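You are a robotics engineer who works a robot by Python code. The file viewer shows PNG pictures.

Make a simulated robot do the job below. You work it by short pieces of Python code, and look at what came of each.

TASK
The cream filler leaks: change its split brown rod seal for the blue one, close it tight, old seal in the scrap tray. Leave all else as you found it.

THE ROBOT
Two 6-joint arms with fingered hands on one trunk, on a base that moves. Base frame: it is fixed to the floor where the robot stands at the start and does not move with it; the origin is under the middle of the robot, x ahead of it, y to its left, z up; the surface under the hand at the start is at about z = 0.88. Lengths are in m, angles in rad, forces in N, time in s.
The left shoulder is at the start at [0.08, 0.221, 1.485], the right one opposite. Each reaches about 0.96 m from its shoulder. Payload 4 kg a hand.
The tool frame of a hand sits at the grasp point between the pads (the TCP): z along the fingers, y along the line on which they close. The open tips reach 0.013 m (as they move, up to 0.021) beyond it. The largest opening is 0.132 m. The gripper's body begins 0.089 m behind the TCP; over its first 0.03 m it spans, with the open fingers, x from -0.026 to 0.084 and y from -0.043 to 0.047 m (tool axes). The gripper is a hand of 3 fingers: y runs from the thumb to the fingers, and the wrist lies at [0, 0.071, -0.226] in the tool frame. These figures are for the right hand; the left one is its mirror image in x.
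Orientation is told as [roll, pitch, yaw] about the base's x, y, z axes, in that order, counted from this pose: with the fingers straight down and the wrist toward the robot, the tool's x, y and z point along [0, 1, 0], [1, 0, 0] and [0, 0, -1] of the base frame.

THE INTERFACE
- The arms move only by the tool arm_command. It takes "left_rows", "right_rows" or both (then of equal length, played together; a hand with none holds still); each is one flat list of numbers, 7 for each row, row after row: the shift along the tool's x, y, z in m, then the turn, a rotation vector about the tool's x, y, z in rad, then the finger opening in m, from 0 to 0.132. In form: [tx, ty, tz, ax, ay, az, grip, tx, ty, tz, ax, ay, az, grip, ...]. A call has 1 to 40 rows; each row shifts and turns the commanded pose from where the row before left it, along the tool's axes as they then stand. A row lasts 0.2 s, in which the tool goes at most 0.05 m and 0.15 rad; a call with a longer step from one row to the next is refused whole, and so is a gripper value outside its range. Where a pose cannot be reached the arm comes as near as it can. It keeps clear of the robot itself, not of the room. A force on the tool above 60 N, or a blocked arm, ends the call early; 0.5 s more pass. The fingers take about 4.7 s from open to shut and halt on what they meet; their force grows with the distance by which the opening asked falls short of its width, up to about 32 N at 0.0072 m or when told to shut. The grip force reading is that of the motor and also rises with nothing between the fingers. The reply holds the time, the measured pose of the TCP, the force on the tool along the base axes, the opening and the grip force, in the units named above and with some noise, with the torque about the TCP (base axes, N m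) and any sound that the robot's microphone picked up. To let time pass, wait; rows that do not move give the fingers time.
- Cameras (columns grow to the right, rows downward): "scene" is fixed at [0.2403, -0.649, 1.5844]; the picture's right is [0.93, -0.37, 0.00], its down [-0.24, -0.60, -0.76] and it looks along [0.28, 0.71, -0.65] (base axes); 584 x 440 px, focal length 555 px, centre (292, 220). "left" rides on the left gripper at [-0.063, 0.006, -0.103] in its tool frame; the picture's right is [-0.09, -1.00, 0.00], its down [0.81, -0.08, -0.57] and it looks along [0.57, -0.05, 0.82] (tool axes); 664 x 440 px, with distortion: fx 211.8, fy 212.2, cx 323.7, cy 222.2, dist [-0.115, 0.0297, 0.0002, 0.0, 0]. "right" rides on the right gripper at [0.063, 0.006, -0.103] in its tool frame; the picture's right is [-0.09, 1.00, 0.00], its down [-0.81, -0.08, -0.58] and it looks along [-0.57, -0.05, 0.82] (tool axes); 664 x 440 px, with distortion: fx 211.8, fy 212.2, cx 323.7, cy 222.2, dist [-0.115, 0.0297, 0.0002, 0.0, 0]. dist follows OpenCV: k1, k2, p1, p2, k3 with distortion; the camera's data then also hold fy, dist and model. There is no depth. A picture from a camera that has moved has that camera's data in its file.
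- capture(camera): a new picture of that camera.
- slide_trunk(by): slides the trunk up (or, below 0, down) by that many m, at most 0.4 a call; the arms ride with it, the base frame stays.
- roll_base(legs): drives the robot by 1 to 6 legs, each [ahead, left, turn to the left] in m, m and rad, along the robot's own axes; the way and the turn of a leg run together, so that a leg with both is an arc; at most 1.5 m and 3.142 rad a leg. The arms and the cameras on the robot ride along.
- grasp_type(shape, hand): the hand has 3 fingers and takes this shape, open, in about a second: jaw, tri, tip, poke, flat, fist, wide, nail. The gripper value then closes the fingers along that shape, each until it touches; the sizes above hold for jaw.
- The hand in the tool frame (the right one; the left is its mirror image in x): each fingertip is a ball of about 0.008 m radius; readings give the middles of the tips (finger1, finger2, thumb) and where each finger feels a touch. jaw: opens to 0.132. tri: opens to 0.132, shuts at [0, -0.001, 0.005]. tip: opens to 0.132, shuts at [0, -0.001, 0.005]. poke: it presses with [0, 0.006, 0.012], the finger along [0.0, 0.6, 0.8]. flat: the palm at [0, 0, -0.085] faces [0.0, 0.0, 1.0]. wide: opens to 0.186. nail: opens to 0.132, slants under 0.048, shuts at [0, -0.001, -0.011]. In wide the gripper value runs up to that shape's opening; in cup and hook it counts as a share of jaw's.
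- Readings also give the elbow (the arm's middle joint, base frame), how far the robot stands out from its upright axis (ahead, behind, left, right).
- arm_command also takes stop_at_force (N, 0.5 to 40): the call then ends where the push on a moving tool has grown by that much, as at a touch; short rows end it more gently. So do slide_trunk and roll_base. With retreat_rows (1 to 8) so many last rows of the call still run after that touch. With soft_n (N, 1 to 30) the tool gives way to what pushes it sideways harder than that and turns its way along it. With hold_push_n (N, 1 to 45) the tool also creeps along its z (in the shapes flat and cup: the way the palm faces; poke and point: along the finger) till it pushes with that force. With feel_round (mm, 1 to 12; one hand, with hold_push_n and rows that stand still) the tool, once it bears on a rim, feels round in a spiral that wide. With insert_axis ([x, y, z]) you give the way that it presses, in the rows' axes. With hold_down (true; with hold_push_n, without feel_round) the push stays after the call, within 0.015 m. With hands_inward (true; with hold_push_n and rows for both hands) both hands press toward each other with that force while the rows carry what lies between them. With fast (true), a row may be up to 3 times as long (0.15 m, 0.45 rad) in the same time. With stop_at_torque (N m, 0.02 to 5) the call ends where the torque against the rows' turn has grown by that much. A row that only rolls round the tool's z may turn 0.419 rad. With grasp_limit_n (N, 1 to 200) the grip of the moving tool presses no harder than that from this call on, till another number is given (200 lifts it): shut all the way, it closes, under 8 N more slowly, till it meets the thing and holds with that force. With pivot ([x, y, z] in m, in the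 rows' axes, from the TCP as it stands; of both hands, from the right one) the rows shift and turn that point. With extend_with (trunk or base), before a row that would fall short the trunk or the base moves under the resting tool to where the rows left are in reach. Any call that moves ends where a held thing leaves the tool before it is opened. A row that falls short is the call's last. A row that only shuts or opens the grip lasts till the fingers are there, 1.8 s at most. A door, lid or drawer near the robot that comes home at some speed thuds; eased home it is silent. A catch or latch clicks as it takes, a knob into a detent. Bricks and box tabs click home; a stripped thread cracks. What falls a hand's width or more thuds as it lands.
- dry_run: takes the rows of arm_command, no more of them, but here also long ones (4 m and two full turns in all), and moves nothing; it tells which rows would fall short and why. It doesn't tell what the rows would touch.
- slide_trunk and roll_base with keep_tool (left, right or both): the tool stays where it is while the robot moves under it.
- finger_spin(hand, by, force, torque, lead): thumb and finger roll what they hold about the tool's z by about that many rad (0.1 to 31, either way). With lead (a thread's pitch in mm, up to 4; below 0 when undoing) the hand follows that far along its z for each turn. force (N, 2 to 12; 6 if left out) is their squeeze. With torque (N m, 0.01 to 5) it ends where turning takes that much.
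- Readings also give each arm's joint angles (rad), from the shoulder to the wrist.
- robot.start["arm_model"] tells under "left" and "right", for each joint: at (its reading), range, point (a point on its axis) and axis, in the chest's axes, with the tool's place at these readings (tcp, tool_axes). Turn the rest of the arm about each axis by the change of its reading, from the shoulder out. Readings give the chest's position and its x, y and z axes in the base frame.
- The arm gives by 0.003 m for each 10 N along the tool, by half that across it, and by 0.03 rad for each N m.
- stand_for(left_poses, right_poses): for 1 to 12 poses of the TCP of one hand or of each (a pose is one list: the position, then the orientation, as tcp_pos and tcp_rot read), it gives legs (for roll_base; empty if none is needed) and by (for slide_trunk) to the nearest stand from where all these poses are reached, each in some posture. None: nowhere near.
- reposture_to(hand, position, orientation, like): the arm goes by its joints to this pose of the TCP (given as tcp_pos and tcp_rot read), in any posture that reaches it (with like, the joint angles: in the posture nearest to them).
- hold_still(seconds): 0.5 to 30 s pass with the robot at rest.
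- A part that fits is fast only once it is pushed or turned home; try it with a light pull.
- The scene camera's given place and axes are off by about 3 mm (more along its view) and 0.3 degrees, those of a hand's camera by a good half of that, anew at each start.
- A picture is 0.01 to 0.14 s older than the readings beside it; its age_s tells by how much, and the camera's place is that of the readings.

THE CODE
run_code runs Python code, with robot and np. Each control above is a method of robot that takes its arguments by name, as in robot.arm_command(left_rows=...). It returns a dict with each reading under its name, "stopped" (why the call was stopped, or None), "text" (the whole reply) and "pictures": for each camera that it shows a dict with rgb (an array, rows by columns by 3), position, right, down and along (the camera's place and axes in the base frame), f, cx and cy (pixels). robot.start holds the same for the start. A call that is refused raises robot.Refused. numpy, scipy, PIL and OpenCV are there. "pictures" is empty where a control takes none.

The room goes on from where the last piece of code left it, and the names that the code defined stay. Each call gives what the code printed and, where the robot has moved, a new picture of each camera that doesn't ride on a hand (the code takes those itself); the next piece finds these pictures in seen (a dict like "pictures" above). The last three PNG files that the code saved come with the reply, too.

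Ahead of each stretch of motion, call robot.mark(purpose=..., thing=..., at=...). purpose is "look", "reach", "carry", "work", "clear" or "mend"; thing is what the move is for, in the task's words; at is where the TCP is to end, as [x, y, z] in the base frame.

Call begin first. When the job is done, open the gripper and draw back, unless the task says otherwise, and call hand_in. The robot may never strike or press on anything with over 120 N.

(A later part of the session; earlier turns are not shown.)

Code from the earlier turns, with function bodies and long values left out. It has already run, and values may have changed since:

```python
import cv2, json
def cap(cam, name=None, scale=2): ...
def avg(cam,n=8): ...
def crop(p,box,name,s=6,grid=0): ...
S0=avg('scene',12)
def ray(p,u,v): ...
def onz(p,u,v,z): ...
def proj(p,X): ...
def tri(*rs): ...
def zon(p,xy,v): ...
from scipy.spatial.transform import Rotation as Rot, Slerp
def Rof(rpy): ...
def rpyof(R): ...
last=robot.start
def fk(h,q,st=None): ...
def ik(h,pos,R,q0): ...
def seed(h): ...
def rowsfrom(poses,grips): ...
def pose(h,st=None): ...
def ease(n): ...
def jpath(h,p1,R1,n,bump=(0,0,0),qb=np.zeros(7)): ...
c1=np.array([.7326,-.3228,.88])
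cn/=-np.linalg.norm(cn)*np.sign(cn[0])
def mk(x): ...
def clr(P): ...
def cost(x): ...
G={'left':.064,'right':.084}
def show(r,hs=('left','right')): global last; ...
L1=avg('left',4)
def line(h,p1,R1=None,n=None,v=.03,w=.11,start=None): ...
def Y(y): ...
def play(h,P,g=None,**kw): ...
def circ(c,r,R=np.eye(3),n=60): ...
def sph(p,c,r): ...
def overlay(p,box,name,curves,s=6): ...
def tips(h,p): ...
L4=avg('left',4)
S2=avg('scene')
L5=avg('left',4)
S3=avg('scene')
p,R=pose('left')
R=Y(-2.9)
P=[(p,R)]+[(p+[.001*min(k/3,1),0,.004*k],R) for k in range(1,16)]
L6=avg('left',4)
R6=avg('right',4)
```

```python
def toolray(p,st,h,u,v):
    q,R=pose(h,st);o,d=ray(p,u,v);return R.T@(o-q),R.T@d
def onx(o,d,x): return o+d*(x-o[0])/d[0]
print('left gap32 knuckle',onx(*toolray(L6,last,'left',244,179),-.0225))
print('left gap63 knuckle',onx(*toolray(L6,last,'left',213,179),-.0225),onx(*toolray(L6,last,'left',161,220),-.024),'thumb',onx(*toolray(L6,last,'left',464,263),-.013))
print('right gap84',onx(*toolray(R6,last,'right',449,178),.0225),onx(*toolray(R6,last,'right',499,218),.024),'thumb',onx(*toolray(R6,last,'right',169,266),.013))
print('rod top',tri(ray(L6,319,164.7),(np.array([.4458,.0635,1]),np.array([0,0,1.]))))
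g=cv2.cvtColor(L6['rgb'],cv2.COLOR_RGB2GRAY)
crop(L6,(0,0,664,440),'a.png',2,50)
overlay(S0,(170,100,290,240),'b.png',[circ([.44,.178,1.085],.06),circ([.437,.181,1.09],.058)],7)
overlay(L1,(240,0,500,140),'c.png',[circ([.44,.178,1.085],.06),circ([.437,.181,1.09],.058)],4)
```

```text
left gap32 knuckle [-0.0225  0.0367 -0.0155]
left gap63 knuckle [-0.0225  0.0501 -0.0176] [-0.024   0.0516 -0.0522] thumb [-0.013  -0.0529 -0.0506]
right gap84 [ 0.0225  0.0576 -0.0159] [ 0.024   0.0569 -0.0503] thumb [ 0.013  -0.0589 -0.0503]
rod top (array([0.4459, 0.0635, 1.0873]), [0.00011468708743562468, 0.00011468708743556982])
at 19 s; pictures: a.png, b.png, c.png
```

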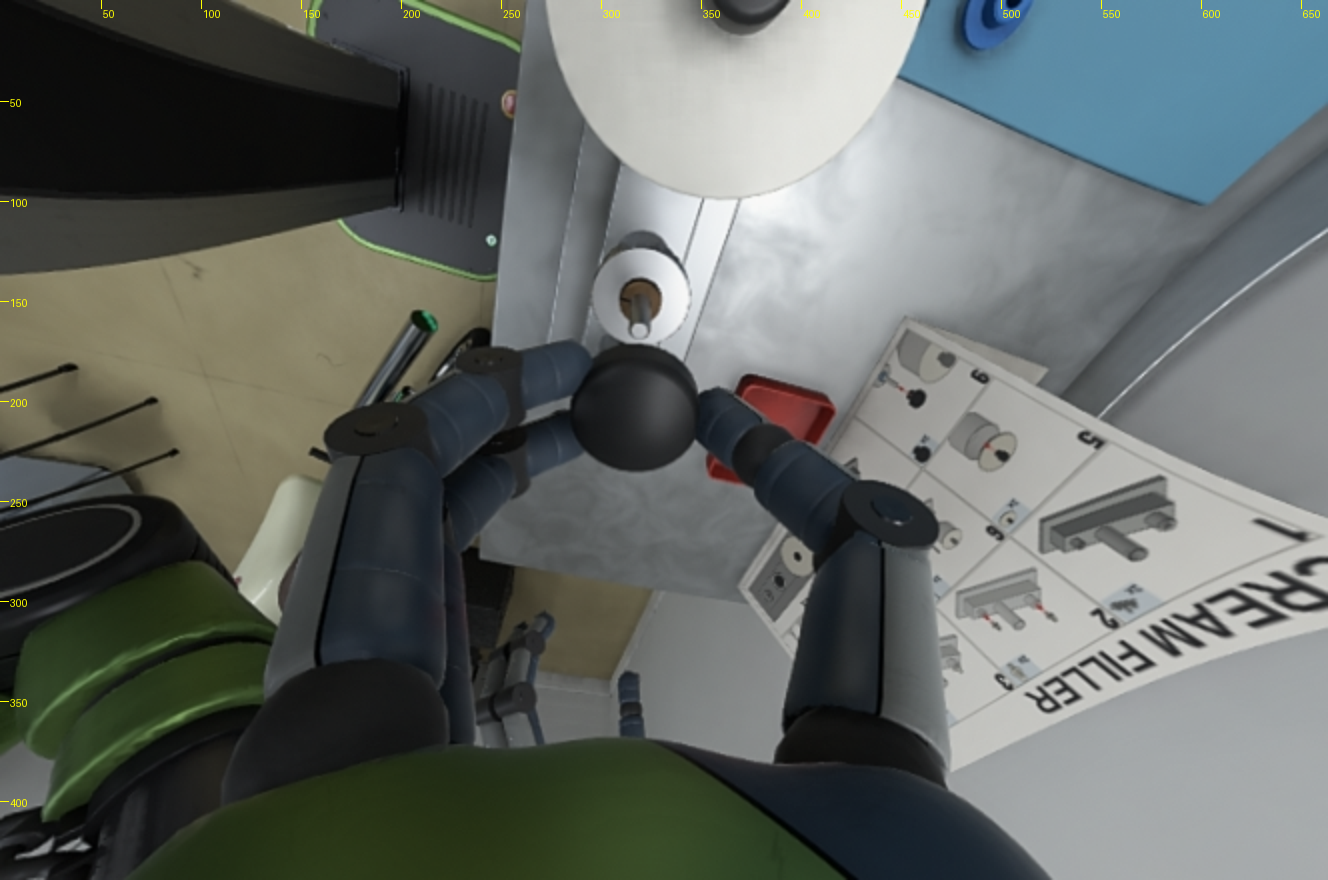

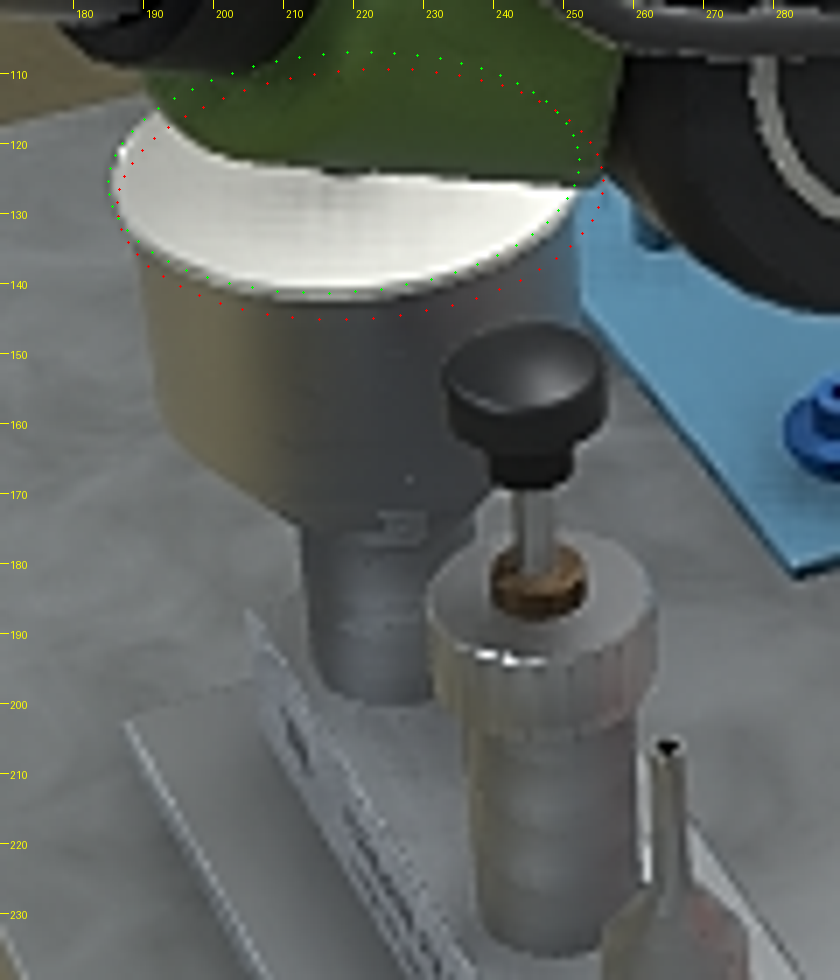

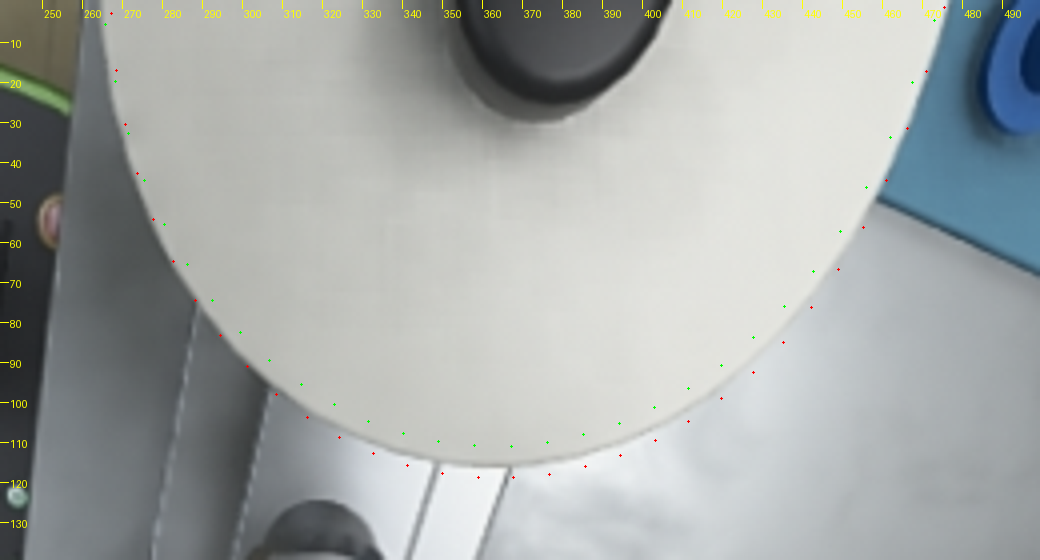

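```python
from math import comb
def bez(h,pts,R1=None,n=20,start=None):
    p0,Ra=start or pose(h); C=np.array([p0]+[np.array(x,float) for x in pts]); R1=Ra if R1 is None else R1
    rv=Rot.from_matrix(R1@Ra.T).as_rotvec(); m=len(C)-1; t=np.linspace(0,1,400)
    X=sum(comb(m,k)*np.outer(t**k*(1-t)**(m-k),C[k]) for k in range(m+1))
    L=np.r_[0,np.cumsum(np.linalg.norm(np.diff(X,axis=0),axis=1))];L/=L[-1]
    return [(np.array([np.interp(s,L,X[:,j]) for j in range(3)]),Rot.from_rotvec(rv*s).as_matrix()@Ra) for s in ease(n)]
OBS=dict(hopper=(.44,.178,.0585,1.091),hknob=(.44,.178,.016,1.122),rod=(.448,.0645,.005,1.088),cap=(.448,.0645,.028,1.036),nozzle=(.452,-.011,.005,1.046))
def dcyl(X,o):
    dr=np.hypot(X[:,0]-o[0],X[:,1]-o[1])-o[2];dz=X[:,2]-o[3]
    return np.where((dr>0)&(dz>0),np.hypot(dr,dz),np.maximum(dr,dz))
def balls(h,p,R,g,q):
    sx=1 if h=='right' else -1; B=[]
    for x,s in [(.012,1),(-.012,1),(0,-1)]:
        ch=np.array([[x,s*(g/2+.008),.005,.008],[x,s*(.024+.4*g),-.016,.011],[x,s*(.036+.26*g),-.051,.014],[x,s*.034,-.1,.014]])
        for a,b in zip(ch[:-1],ch[1:]): B+=[a+(b-a)*t for t in (0,.33,.66)]
    B+=[[0,0,-.135,.05],[sx*.065,0,-.11,.024],[0,.04,-.19,.05]]
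    B=np.array(B);B[:,:3]=B[:,:3]@R.T+p
    J=fk(h,q)[2]; A_=[[*J[3],.07],[*J[5],.06]]+[[*(J[4]+(J[5]-J[4])*t),.05] for t in np.linspace(0,1,6)]
    return np.r_[B,A_]
def check(Ps,Gs):
    BB={}
    for h,P in Ps.items():
        q=np.array(last[h+'_joint angles']);BB[h]=[];em=0
        for (p,R),g in zip(P[1:],Gs[h]):
            q,e=ik(h,p,R,q);em=max(em,e);BB[h].append(balls(h,p,R,g,q))
        print(h,'ik',round(em,4),{n:round(float(min((dcyl(B,o)-B[:,3]).min() for B in BB[h])),3) for n,o in OBS.items()},'card',round(min(np.where((B[:,1]<.12)&(B[:,2]<1.16),(B[:,:3]-c1)@cn-B[:,3],1).min() for B in BB[h]),3))
    for h in ('left','right'):
        if h not in BB: BB[h]=[balls(h,*pose(h),last[h+'_finger_gap'],last[h+'_joint angles'])]*99
    print('between arms',round(min((np.linalg.norm(a[:,None,:3]-b[None,:,:3],axis=2)-a[:,None,3]-b[None,:,3]).min() for a,b in zip(BB['left'],BB['right'])),3))
    print(robot.dry_run(**{h+'_rows':rowsfrom(P,Gs[h]) for h,P in Ps.items()})['text'].split('fingertips')[0])
KNOB=np.array([.625,.37])
PL=bez('left',[(.6,.15,1.17),(*KNOB,1.08),(*KNOB,.922)],Y(-2.5),n=22);PL+=[PL[-1]]*2
PR=bez('right',[(.455,0,1.125),(.447,.064,1.14),(.447,.064,1.06)],Y(2.58),n=17);PR=[PR[0]]*7+PR
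Ps=dict(left=PL,right=PR);Gs=dict(left=[.028]*24,right=np.r_[[.084]*12,.08,.076,[.072]*10])
check(Ps,Gs)
```

```text
left ik 0.0 {'hopper': 0.022, 'hknob': 0.052, 'rod': 0.061, 'cap': 0.112, 'nozzle': 0.117} card 0.277
right ik 0.0 {'hopper': 0.011, 'hknob': 0.052, 'rod': 0.024, 'cap': 0.016, 'nozzle': 0.049} card 0.271
between arms 0.087
every row is in reach
left
at 19 s; pictures: scene
```

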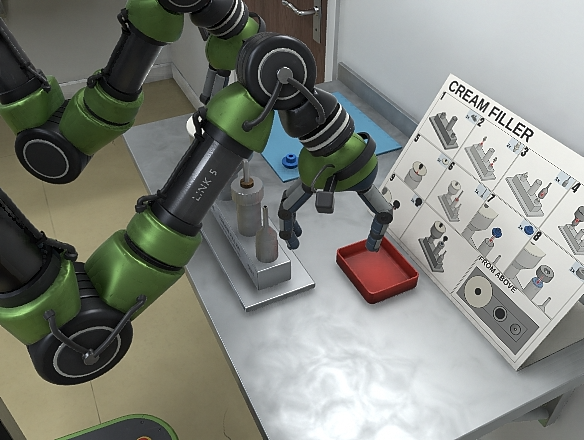

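```python
robot.mark(purpose='carry',thing='knob, to the mat',at=[*KNOB,.909])
play('left',bez('left',[(.6,.15,1.17),(*KNOB,1.08),(*KNOB,.920)],Y(-2.5),n=18))
p,R=pose('left')
r=play('left',[(p-[0,0,.0015*k],R) for k in range(0,13)],stop_at_force=2)
L7=avg('left',4);crop(L7,(0,0,664,440),'a.png',2,50);st7=last
```

```text
t 23.7 stopped None
left tcp_pos=[0.6247, 0.3674, 0.9201] tcp_rot=[0.003, -0.001, -2.503] contact_force=[0.3, -0.8, -0.3] wrist_torque=[-0.01, 0.01, -0.01] finger_gap=0.0319 grip_force=16.9
  > left_touch: [[-0.0084, 0.0174, 0.0054], [0.0081, 0.0167, 0.0045], [-0.0008, -0.0168, 0.0041]]
  > left joints allow a turn about the tool's z of: [0.175, -5.76]
t 25.5 stopped stopped in row 6 (left hand): the force on the tool changed by as much as was asked; the commanded pose now lies on the row's line, as far along as the tool got
left tcp_pos=[0.6254, 0.3685, 0.9131] tcp_rot=[0.003, -0.001, -2.503] contact_force=[-0.4, 0.8, 0.9] wrist_torque=[-0.01, -0.01, 0.0] finger_gap=0.0315 grip_force=14.2
  > left_touch: [[-0.0079, 0.0167, 0.004], [0.0084, 0.0175, 0.0046], [-0.0012, -0.018, 0.004]]
  > left joints allow a turn about the tool's z of: [0.175, -2.443]
  > stopped in row 6 (left hand): the force on the tool changed by as much as was asked; the commanded pose now lies on the row's line, as far along as the tool got
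at 25 s; pictures: scene, a.png
```

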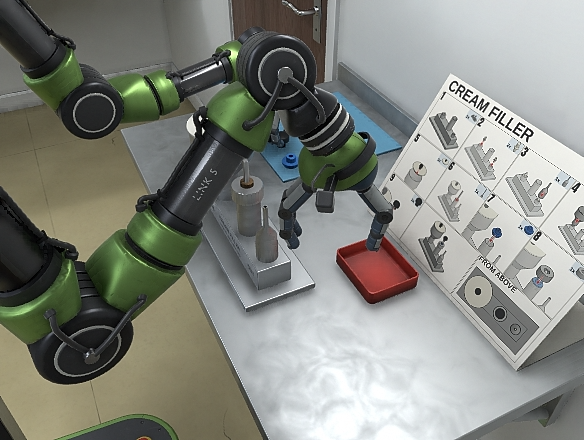

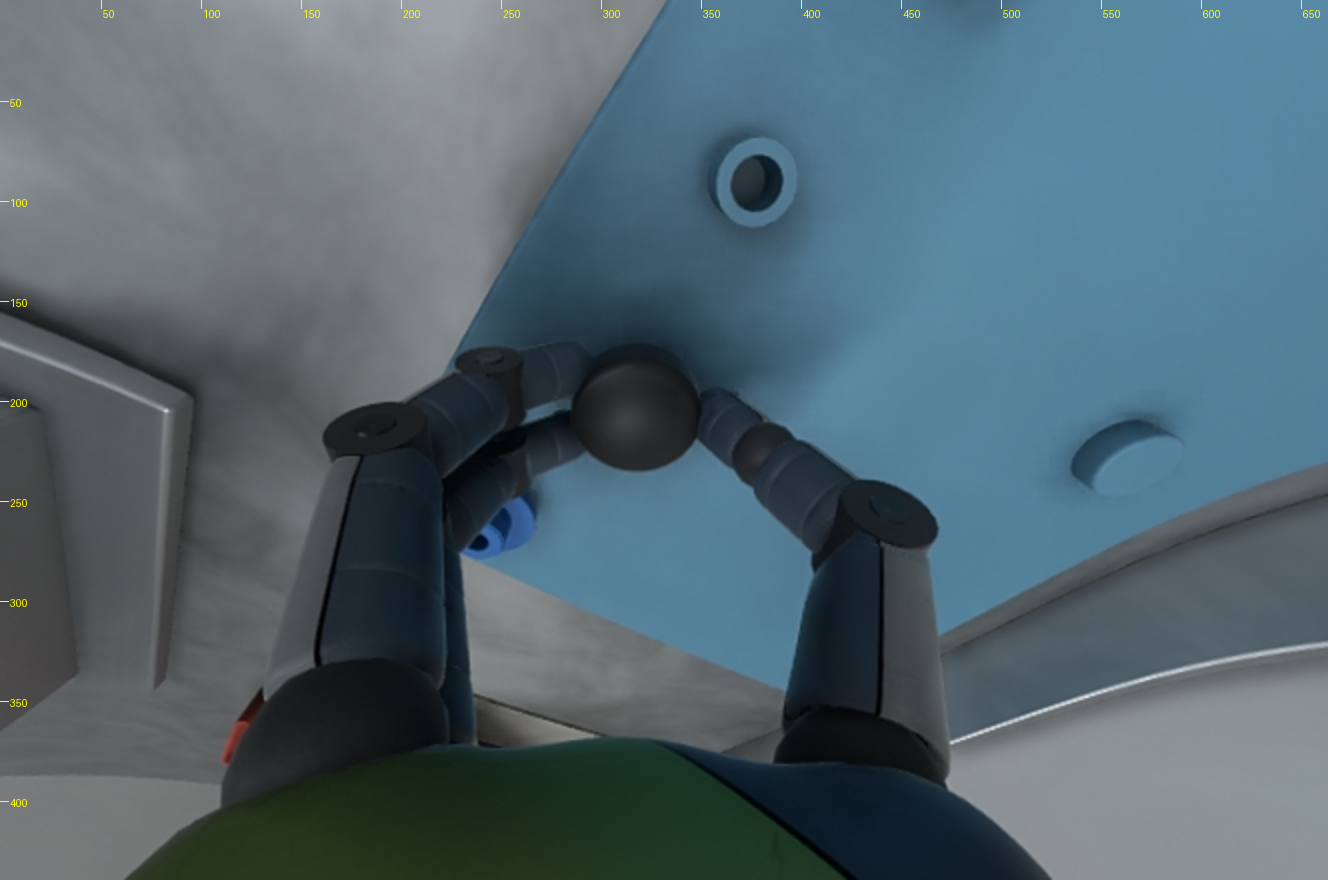

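```python
r=robot.hold_still(seconds=.5);show(r,['left'])
KP=pose('left')
if r['left_mean force'][2]>0.1:
    robot.mark(purpose='clear',thing='knob',at=[.615,.295,1.0])
    P=bez('left',[(*KP[0][:2],1.0),(.615,.295,1.0)],Y(-2.6),n=8);P=[P[0]]*3+P
    play('left',P,[.036,.042,.048,.052]+[.052]*7)
    L8=avg('left',4);crop(L8,(0,0,664,440),'a.png',2,50);st8=last
```

```text
t 26.0 stopped None
left tcp_pos=[0.6259, 0.368, 0.9132] tcp_rot=[0.003, -0.001, -2.503] contact_force=[-0.6, 0.9, 0.7] wrist_torque=[0.03, 0.0, 0.0] finger_gap=0.0313 grip_force=14.7
  > left_mean force: [0.1, 0.27, 0.56]
  > left_touch: [[-0.0079, 0.0169, 0.0049], [0.0081, 0.0173, 0.0046], [-0.0001, -0.0169, 0.0034]]
  > right_mean force: [-0.25, -0.33, -0.04]
t 29.5 stopped None
left tcp_pos=[0.6142, 0.2955, 1.0007] tcp_rot=[-0.006, 0.0, -2.599] contact_force=[0.6, 0.1, 0.4] wrist_torque=[-0.01, -0.03, -0.03] finger_gap=0.0517 grip_force=0.2
  > left joints allow a turn about the tool's z of: [0.175, -1.396]
at 29 s; pictures: scene, a.png
```

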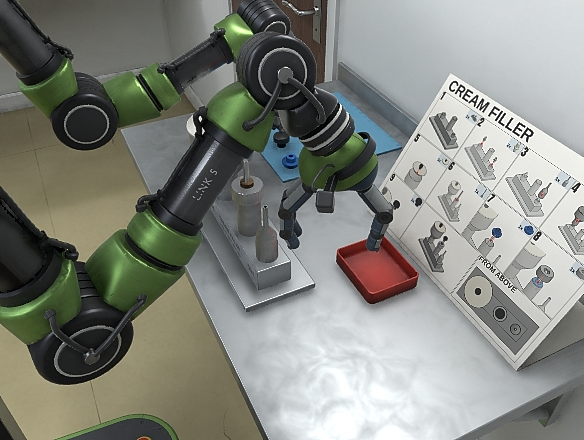

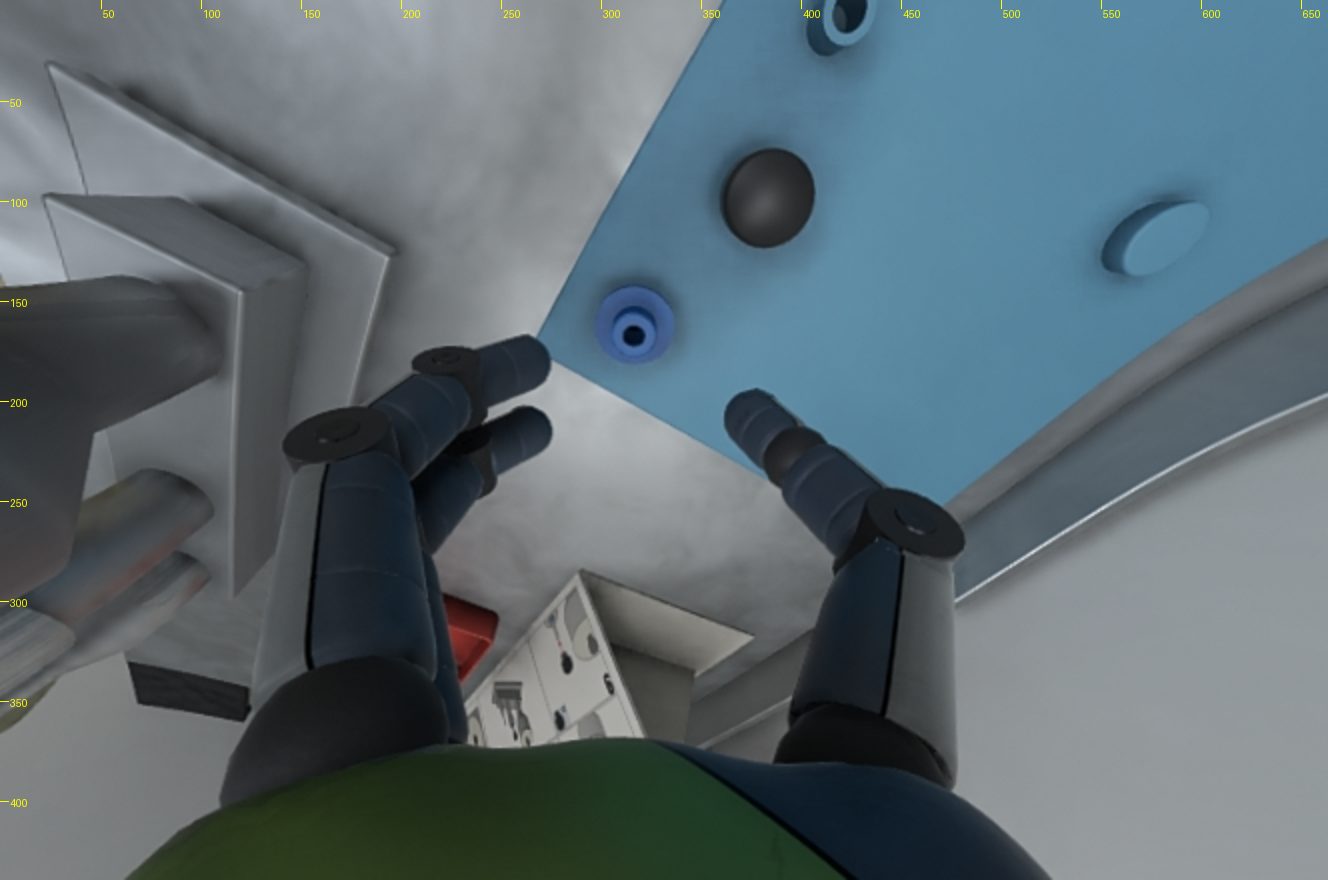

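```python
robot.mark(purpose='reach',thing='knurled cap of the cream filler',at=[.447,.064,1.03])
PR=bez('right',[(.455,0,1.125),(.447,.064,1.14),(.447,.064,1.055)],Y(2.58),n=15)
play('right',PR,np.r_[[.084]*4,.08,.076,[.072]*9])
R9=avg('right',4);st9=last;S9=avg('scene')
A=np.array([.448,.0645])
overlay(R9,(220,100,440,280),'a.png',tips('right',R9)+[circ([*A,1.0873],.005),circ([*A,1.035],.027),circ([*A,1.043],.011),circ([*A,.933],.02)])
overlay(S9,(200,120,300,240),'b.png',tips('right',S9)+[circ([*A,1.0873],.005),circ([*A,1.035],.027),circ([*A,1.014],.027)],9)
```

```text
t 33.6 stopped None
right tcp_pos=[0.4455, 0.0631, 1.0559] tcp_rot=[0.002, 0.001, 2.584] contact_force=[0.3, -0.4, 0.1] wrist_torque=[-0.01, 0.02, 0.0] finger_gap=0.0712 grip_force=0.1
  > right joints allow a turn about the tool's z of: [0.175, -1.047]
at 34 s; pictures: scene, a.png, b.png
```

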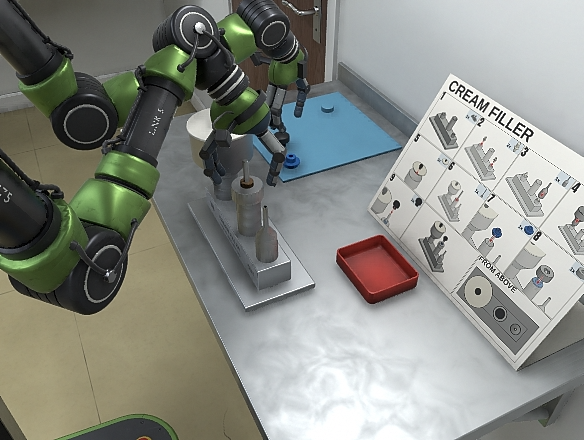

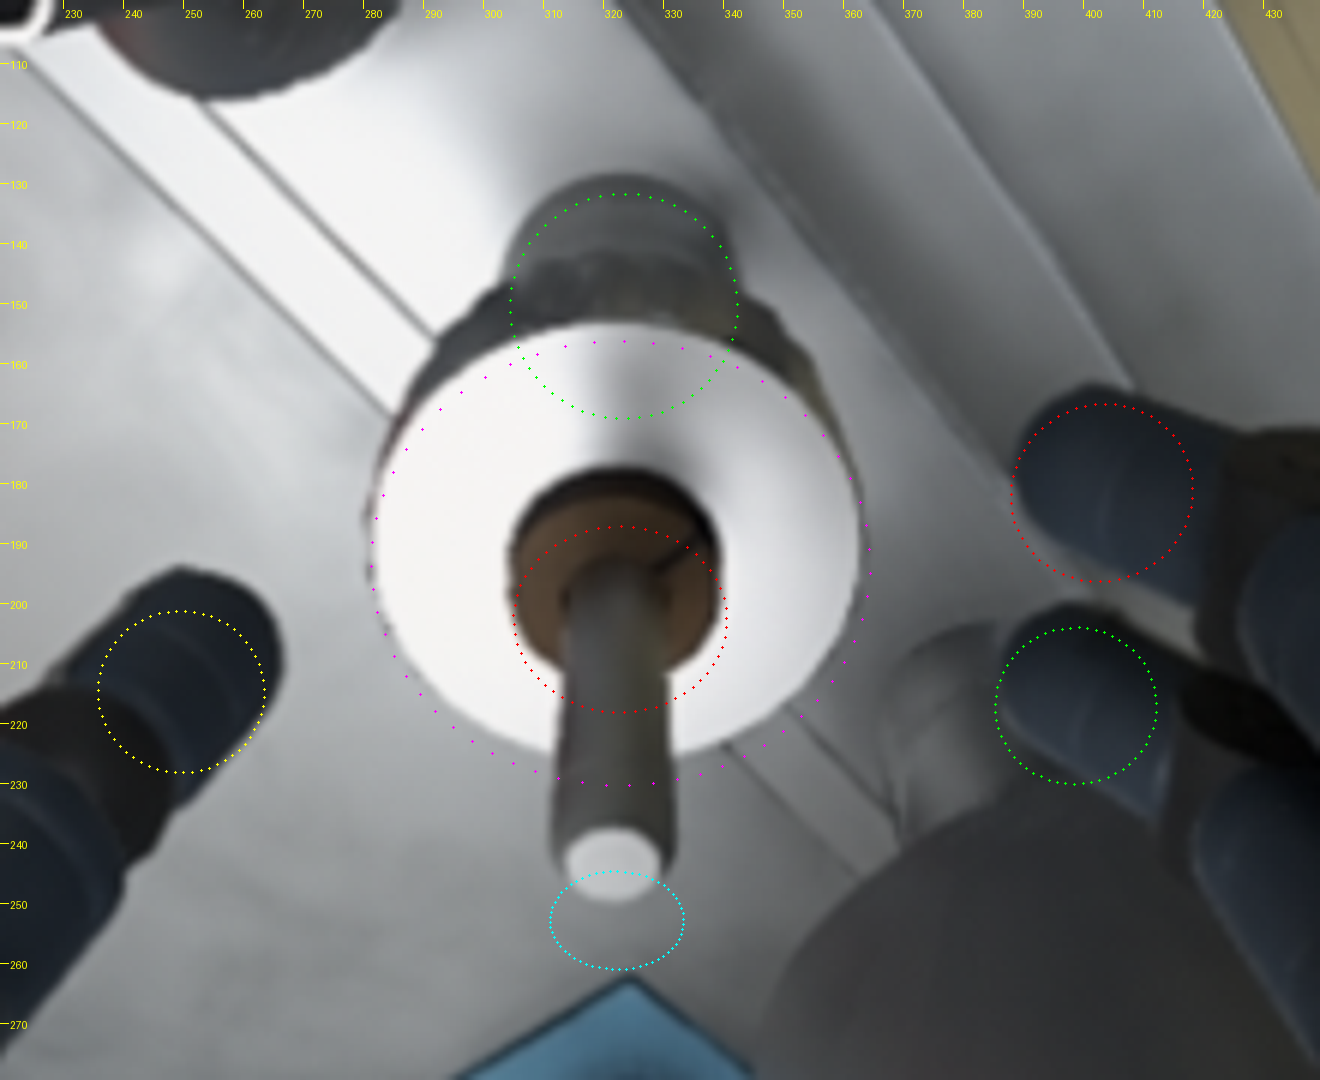

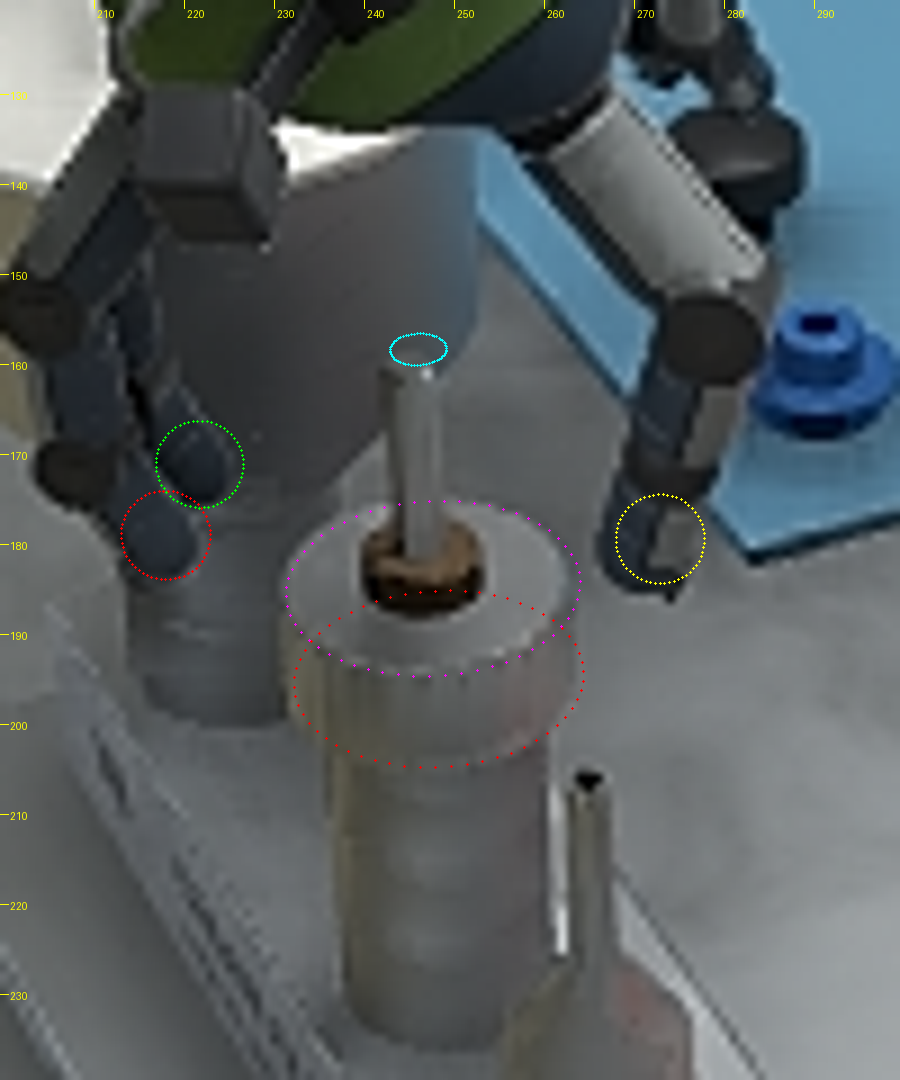

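```python
P=line('right',(.448,.0642,1.029),Y(2.54),n=5);P+=[P[-1]]*5
r=play('right',P,[.070,.067,.064,.062,.058,.052,.046,.04,.04,.04])
print(r['right_fingertips'])
R10=avg('right',4);crop(R10,(220,100,440,280),'a.png',6,10)
```

```text
t 36.5 stopped None
right tcp_pos=[0.4514, 0.0629, 1.028] tcp_rot=[0.002, -0.002, 2.535] contact_force=[0.3, -0.8, 0.0] wrist_torque=[0.1, 0.08, 0.03] finger_gap=0.0461 grip_force=27.9
  > left_mean force: [-0.14, 0.08, 0.14]
  > right_mean force: [1.0, -0.12, 0.15]
  > right_touch: [[0.01, 0.0271, 0.0046], [-0.0099, 0.0256, 0.0058], [-0.0003, -0.0233, 0.003]]
  > right joints allow a turn about the tool's z of: [0.175, -1.047]
[[0.0121, 0.0319, 0.0045], [-0.0119, 0.0304, 0.0055], [-0.0001, -0.0302, 0.0033]]
at 37 s; pictures: scene, a.png
```

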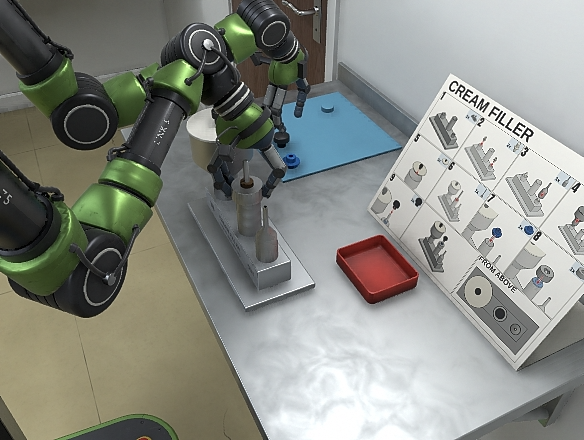

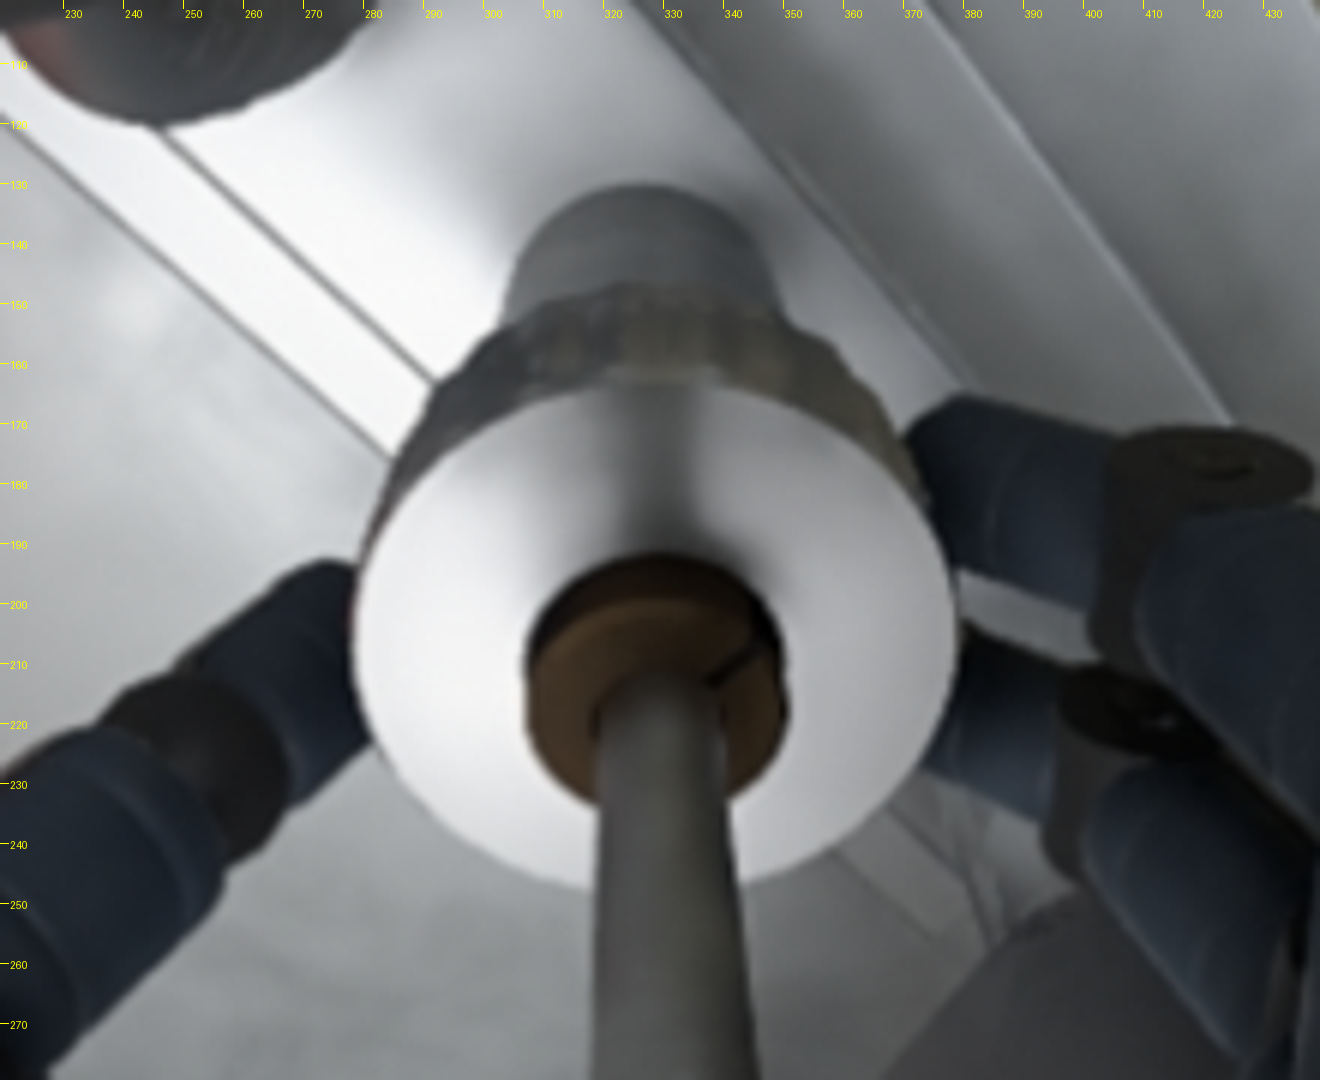

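```python
def arc(h,c,dyaw,dz=0,n=None,start=None):
    p0,Ra=start or pose(h); c=np.array([c[0],c[1],p0[2]]); n=n or int(np.ceil(abs(dyaw)*1.25/.145))
    out=[]
    for s in ease(n):
        Q=Rot.from_rotvec([0,0,dyaw*s]).as_matrix(); out.append((c+Q@(p0-c)+[0,0,dz*s],Q@Ra))
    return out
def centre(h):
    T=np.array(last[h+'_touch']);p,R=pose(h)
    if len(T)<3: return None
    x=np.linalg.lstsq(np.c_[2*T[:,:2],np.ones(len(T))],(T[:,:2]**2).sum(1),rcond=None)[0]
    c=np.array([x[0],x[1],T[:,2].mean()]); return c,p+R@c,round(np.sqrt(x[2]+x[0]**2+x[1]**2),4)
print(centre('right'))
AX=np.array([.4485,.0635])
robot.mark(purpose='work',thing='knurled cap, unscrew',at=[*AX,1.029])
r=play('right',arc('right',AX,1.02,.0005),stop_at_torque=1.5)
print(centre('right'))
R11=avg('right',4);crop(R11,(220,100,440,280),'a.png',6,10)
S11=avg('scene');crop(S11,(170,110,330,320),'b.png',6,10)
```

```text
(array([0.0018, 0.0025, 0.0045]), array([0.4483, 0.0628, 1.0235]), np.float64(0.0259))
t 38.8 stopped None
right tcp_pos=[0.4484, 0.0663, 1.0276] tcp_rot=[0.003, 0.001, -2.73] contact_force=[-5.0, -4.3, -0.6] wrist_torque=[-0.05, 0.18, -0.06] finger_gap=0.0461 grip_force=26.4
  > right_touch: [[0.0102, 0.0275, 0.0053], [-0.0102, 0.0252, 0.0045], [-0.0003, -0.0238, 0.0032]]
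  > right joints allow a turn about the tool's z of: [1.222, 0.0]
(array([0.0027, 0.0023, 0.0043]), array([0.4474, 0.0629, 1.0233]), np.float64(0.0263))
at 39 s; pictures: scene, a.png, b.png
```

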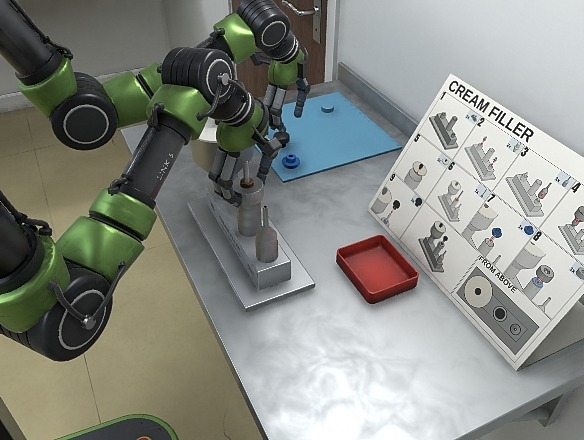

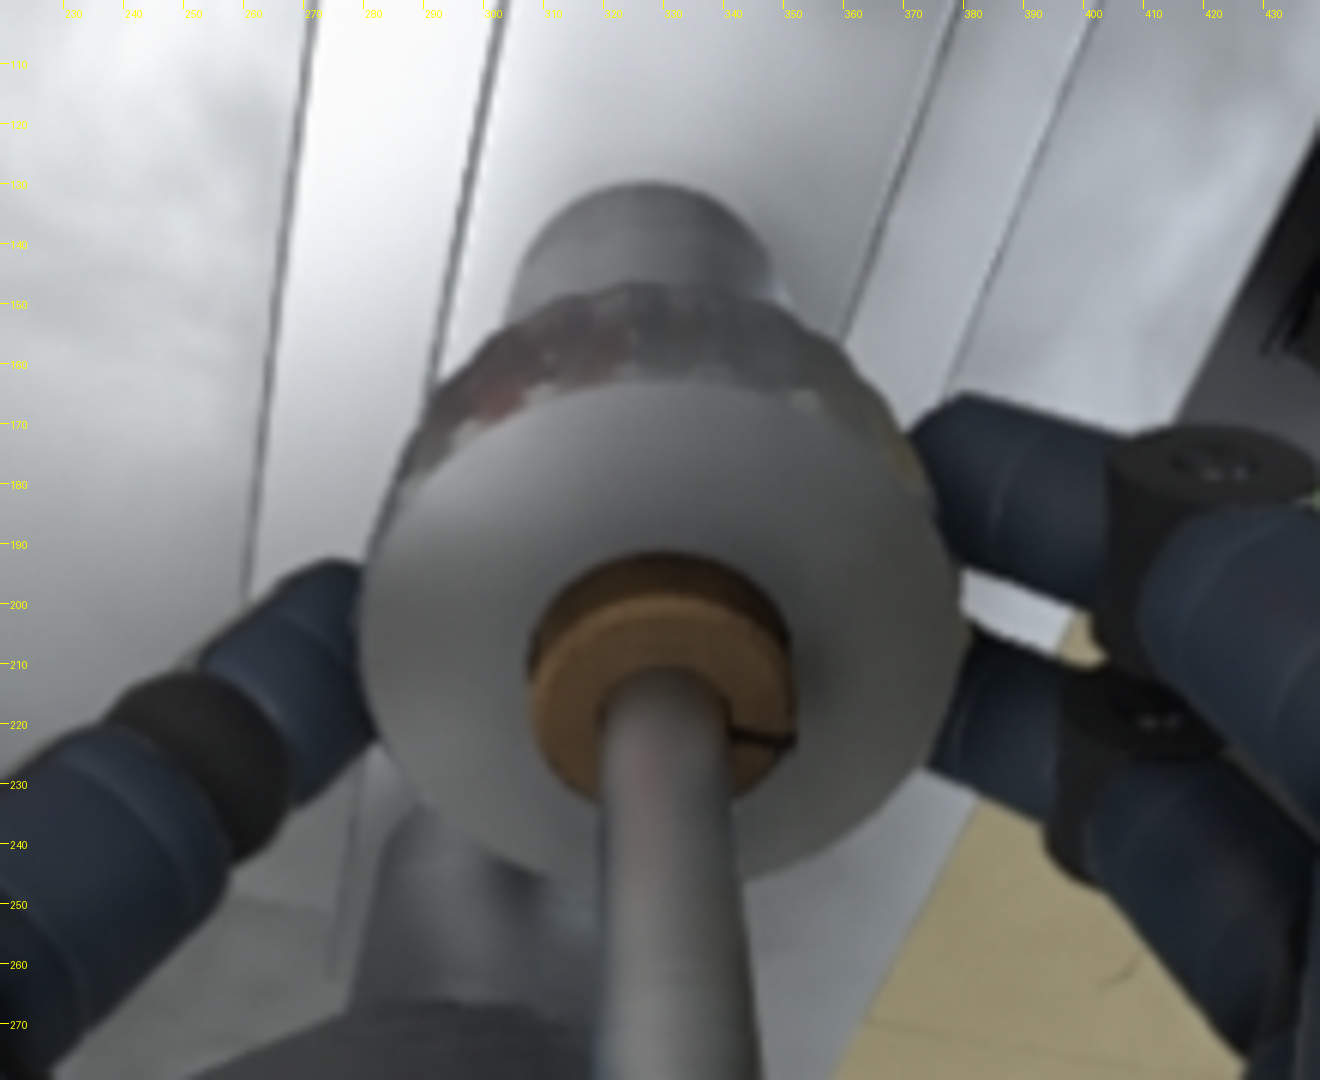

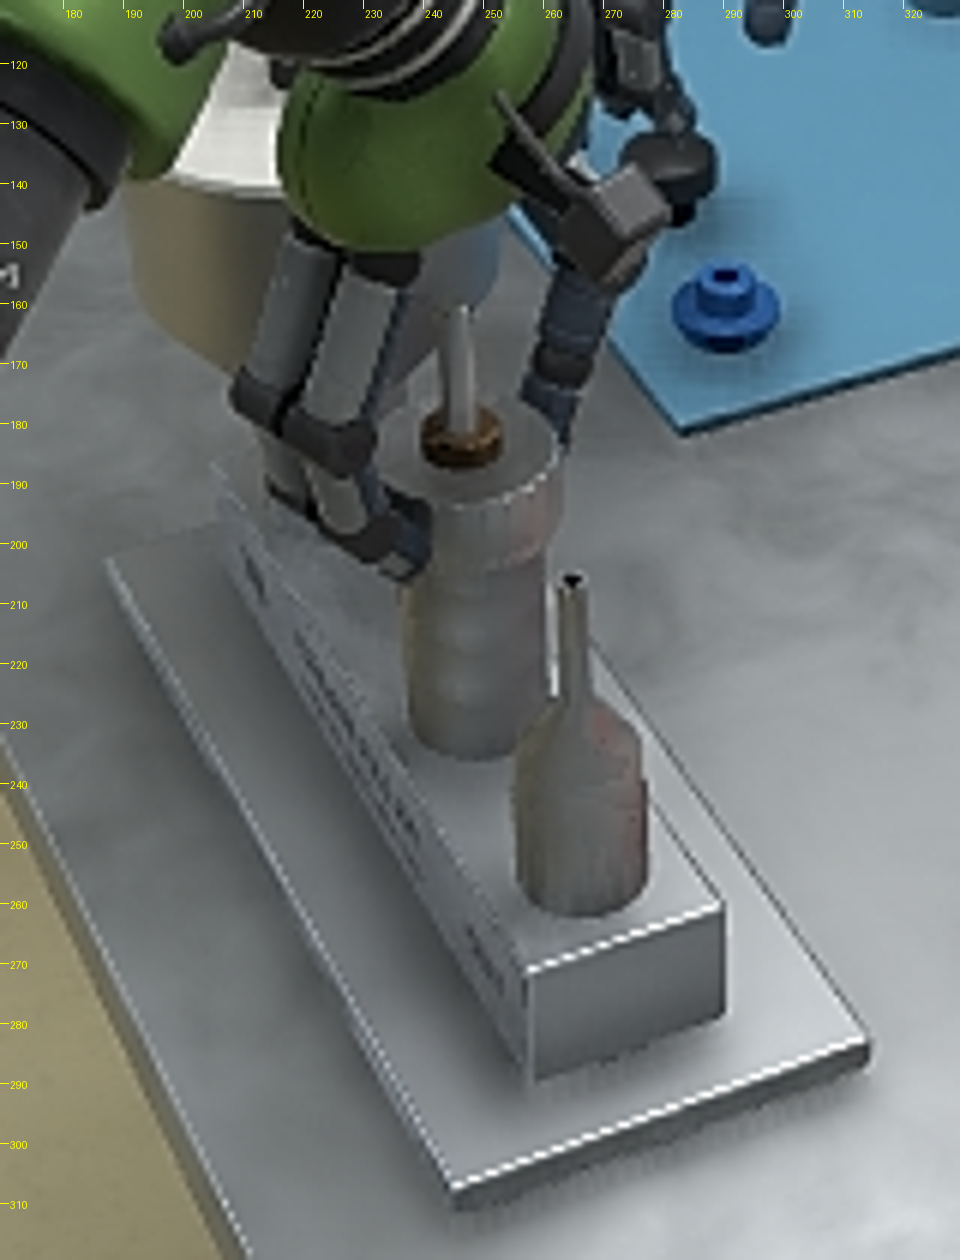

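```python
def swingback(h,dyaw,shift=(0,0,0),go=.060,gc=.04):
    p,R=pose(h); sh=R.T@np.array(shift)
    rows=[[0,0,0,0,0,0,go-.007],[*(sh/2),0,0,0,go-.002],[*(sh/2),0,0,0,go]]
    for f in (.12,.24,.28,.24,.12): rows.append([0,0,0,0,0,-dyaw*f,go])
    rows+=[[0,0,0,0,0,0,gc],[0,0,0,0,0,0,gc]]
    r=robot.arm_command(**{h+'_rows':[float(x) for x in np.ravel(rows)]});G[h]=gc;show(r,[h]);print(centre(h));return r
def stroke(h,dyaw,dz=0,**kw):
    r=play(h,arc(h,pose(h)[0],dyaw,dz),**kw);print(centre(h));return r
swingback('right',-1.03,(-.0012,-.0035,.0005))
stroke('right',1.03,.0012,stop_at_torque=1.5)
R12=avg('right',4);crop(R12,(220,100,440,280),'a.png',6,10)
```

```text
t 43.2 stopped None
right tcp_pos=[0.4484, 0.0645, 1.0287] tcp_rot=[0.0, 0.0, 2.524] contact_force=[2.3, -1.4, -1.0] wrist_torque=[0.05, 0.07, -0.03] finger_gap=0.0455 grip_force=24.9
  > left_mean force: [0.02, -0.09, 0.02]
  > right_mean force: [2.31, -1.54, -0.05]
  > right_touch: [[0.0103, 0.0247, 0.0045], [-0.0087, 0.0239, 0.0047], [-0.0001, -0.0263, 0.0029]]
  > right joints allow a turn about the tool's z of: [0.175, -1.047]
(array([ 0.0018, -0.0001,  0.004 ]), array([0.4474, 0.0629, 1.0247]), np.float64(0.0262))
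t 45.7 stopped None
right tcp_pos=[0.4471, 0.0653, 1.0285] tcp_rot=[0.001, -0.003, -2.726] contact_force=[-1.4, 0.9, -2.0] wrist_torque=[-0.03, 0.09, -0.02] finger_gap=0.0453 grip_force=23.2
  > right_touch: [[0.0093, 0.0247, 0.0052], [-0.0088, 0.0233, 0.0049], [0.0005, -0.0266, 0.0036]]
  > right joints allow a turn about the tool's z of: [1.222, 0.0]
(array([ 0.0021, -0.0005,  0.0046]), array([0.4484, 0.0635, 1.0239]), np.float64(0.0262))
at 46 s; pictures: scene, a.png
```

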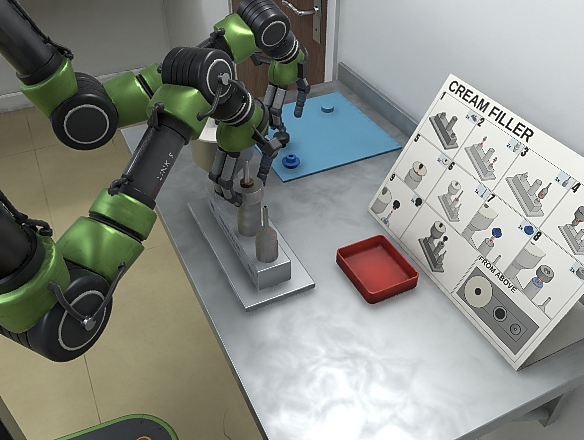

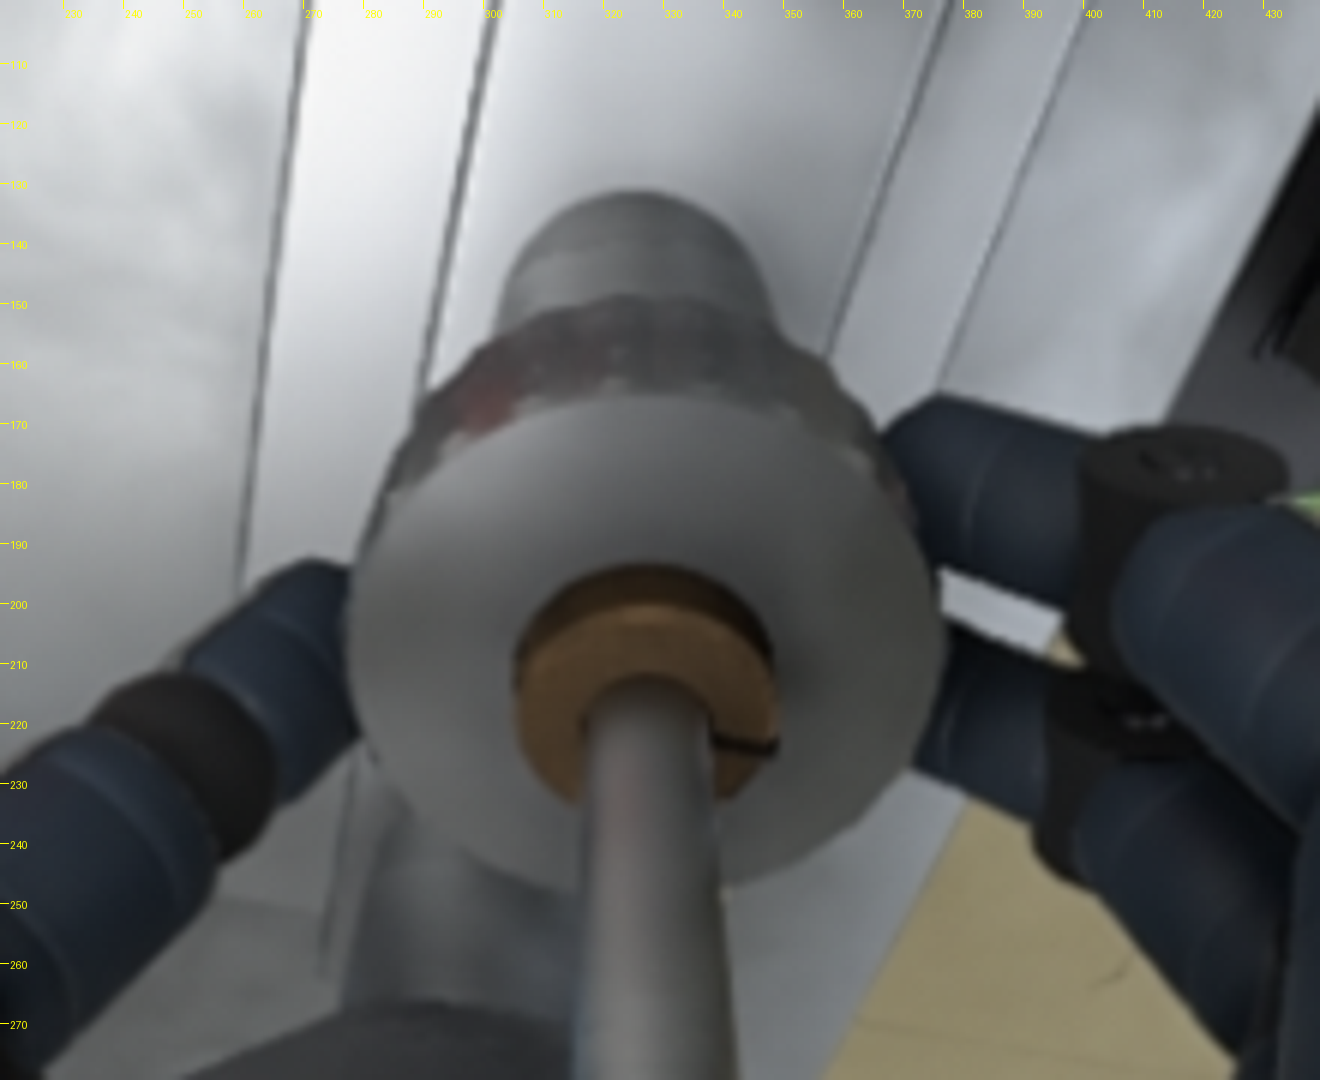

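```python
def stroke(h,dyaw,dz=0,**kw):
    P=arc(h,pose(h)[0],dyaw,dz);P+=[P[-1]]*2
    r=play(h,P,**kw);print(centre(h));return r
swingback('right',-1.03,(.0003,-.001,-.0005))
z0=last['right_tcp_pos'][2]
r=stroke('right',1.03,.0035,stop_at_torque=1.5)
print('rise',last['right_tcp_pos'][2]-z0)
R12=avg('right',4);crop(R12,(220,100,440,280),'a.png',5,10)
```

```text
t 49.9 stopped None
right tcp_pos=[0.4493, 0.0622, 1.0305] tcp_rot=[-0.003, -0.001, 2.525] contact_force=[1.4, -1.0, -0.6] wrist_torque=[0.1, 0.05, 0.02] finger_gap=0.046 grip_force=27.4
  > left_mean force: [0.26, -0.23, -0.19]
  > right_mean force: [1.69, -0.27, 0.12]
  > right_touch: [[0.0104, 0.0249, 0.0051], [-0.0103, 0.0252, 0.0054], [0.0013, -0.026, 0.0033]]
  > right joints allow a turn about the tool's z of: [0.175, -1.047]
(array([-0.0003,  0.0006,  0.0046]), array([0.449 , 0.0628, 1.0259]), np.float64(0.0266))
t 52.3 stopped None
right tcp_pos=[0.4491, 0.0635, 1.0304] tcp_rot=[0.001, -0.007, -2.729] contact_force=[2.2, 2.0, -7.1] wrist_torque=[0.02, 0.03, -0.06] finger_gap=0.0461 grip_force=27.7
  > left_mean force: [0.05, -0.07, -0.22]
  > right_mean force: [1.71, 2.18, -6.51]
  > right_touch: [[0.0099, 0.0257, 0.0051], [-0.0104, 0.0252, 0.0043], [0.0008, -0.0258, 0.0032]]
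  > right joints allow a turn about the tool's z of: [1.222, 0.0]
(array([0.0004, 0.0008, 0.0042]), array([0.4485, 0.0628, 1.0262]), np.float64(0.0266))
rise -9.999999999998899e-05
at 52 s; pictures: scene, a.png
```

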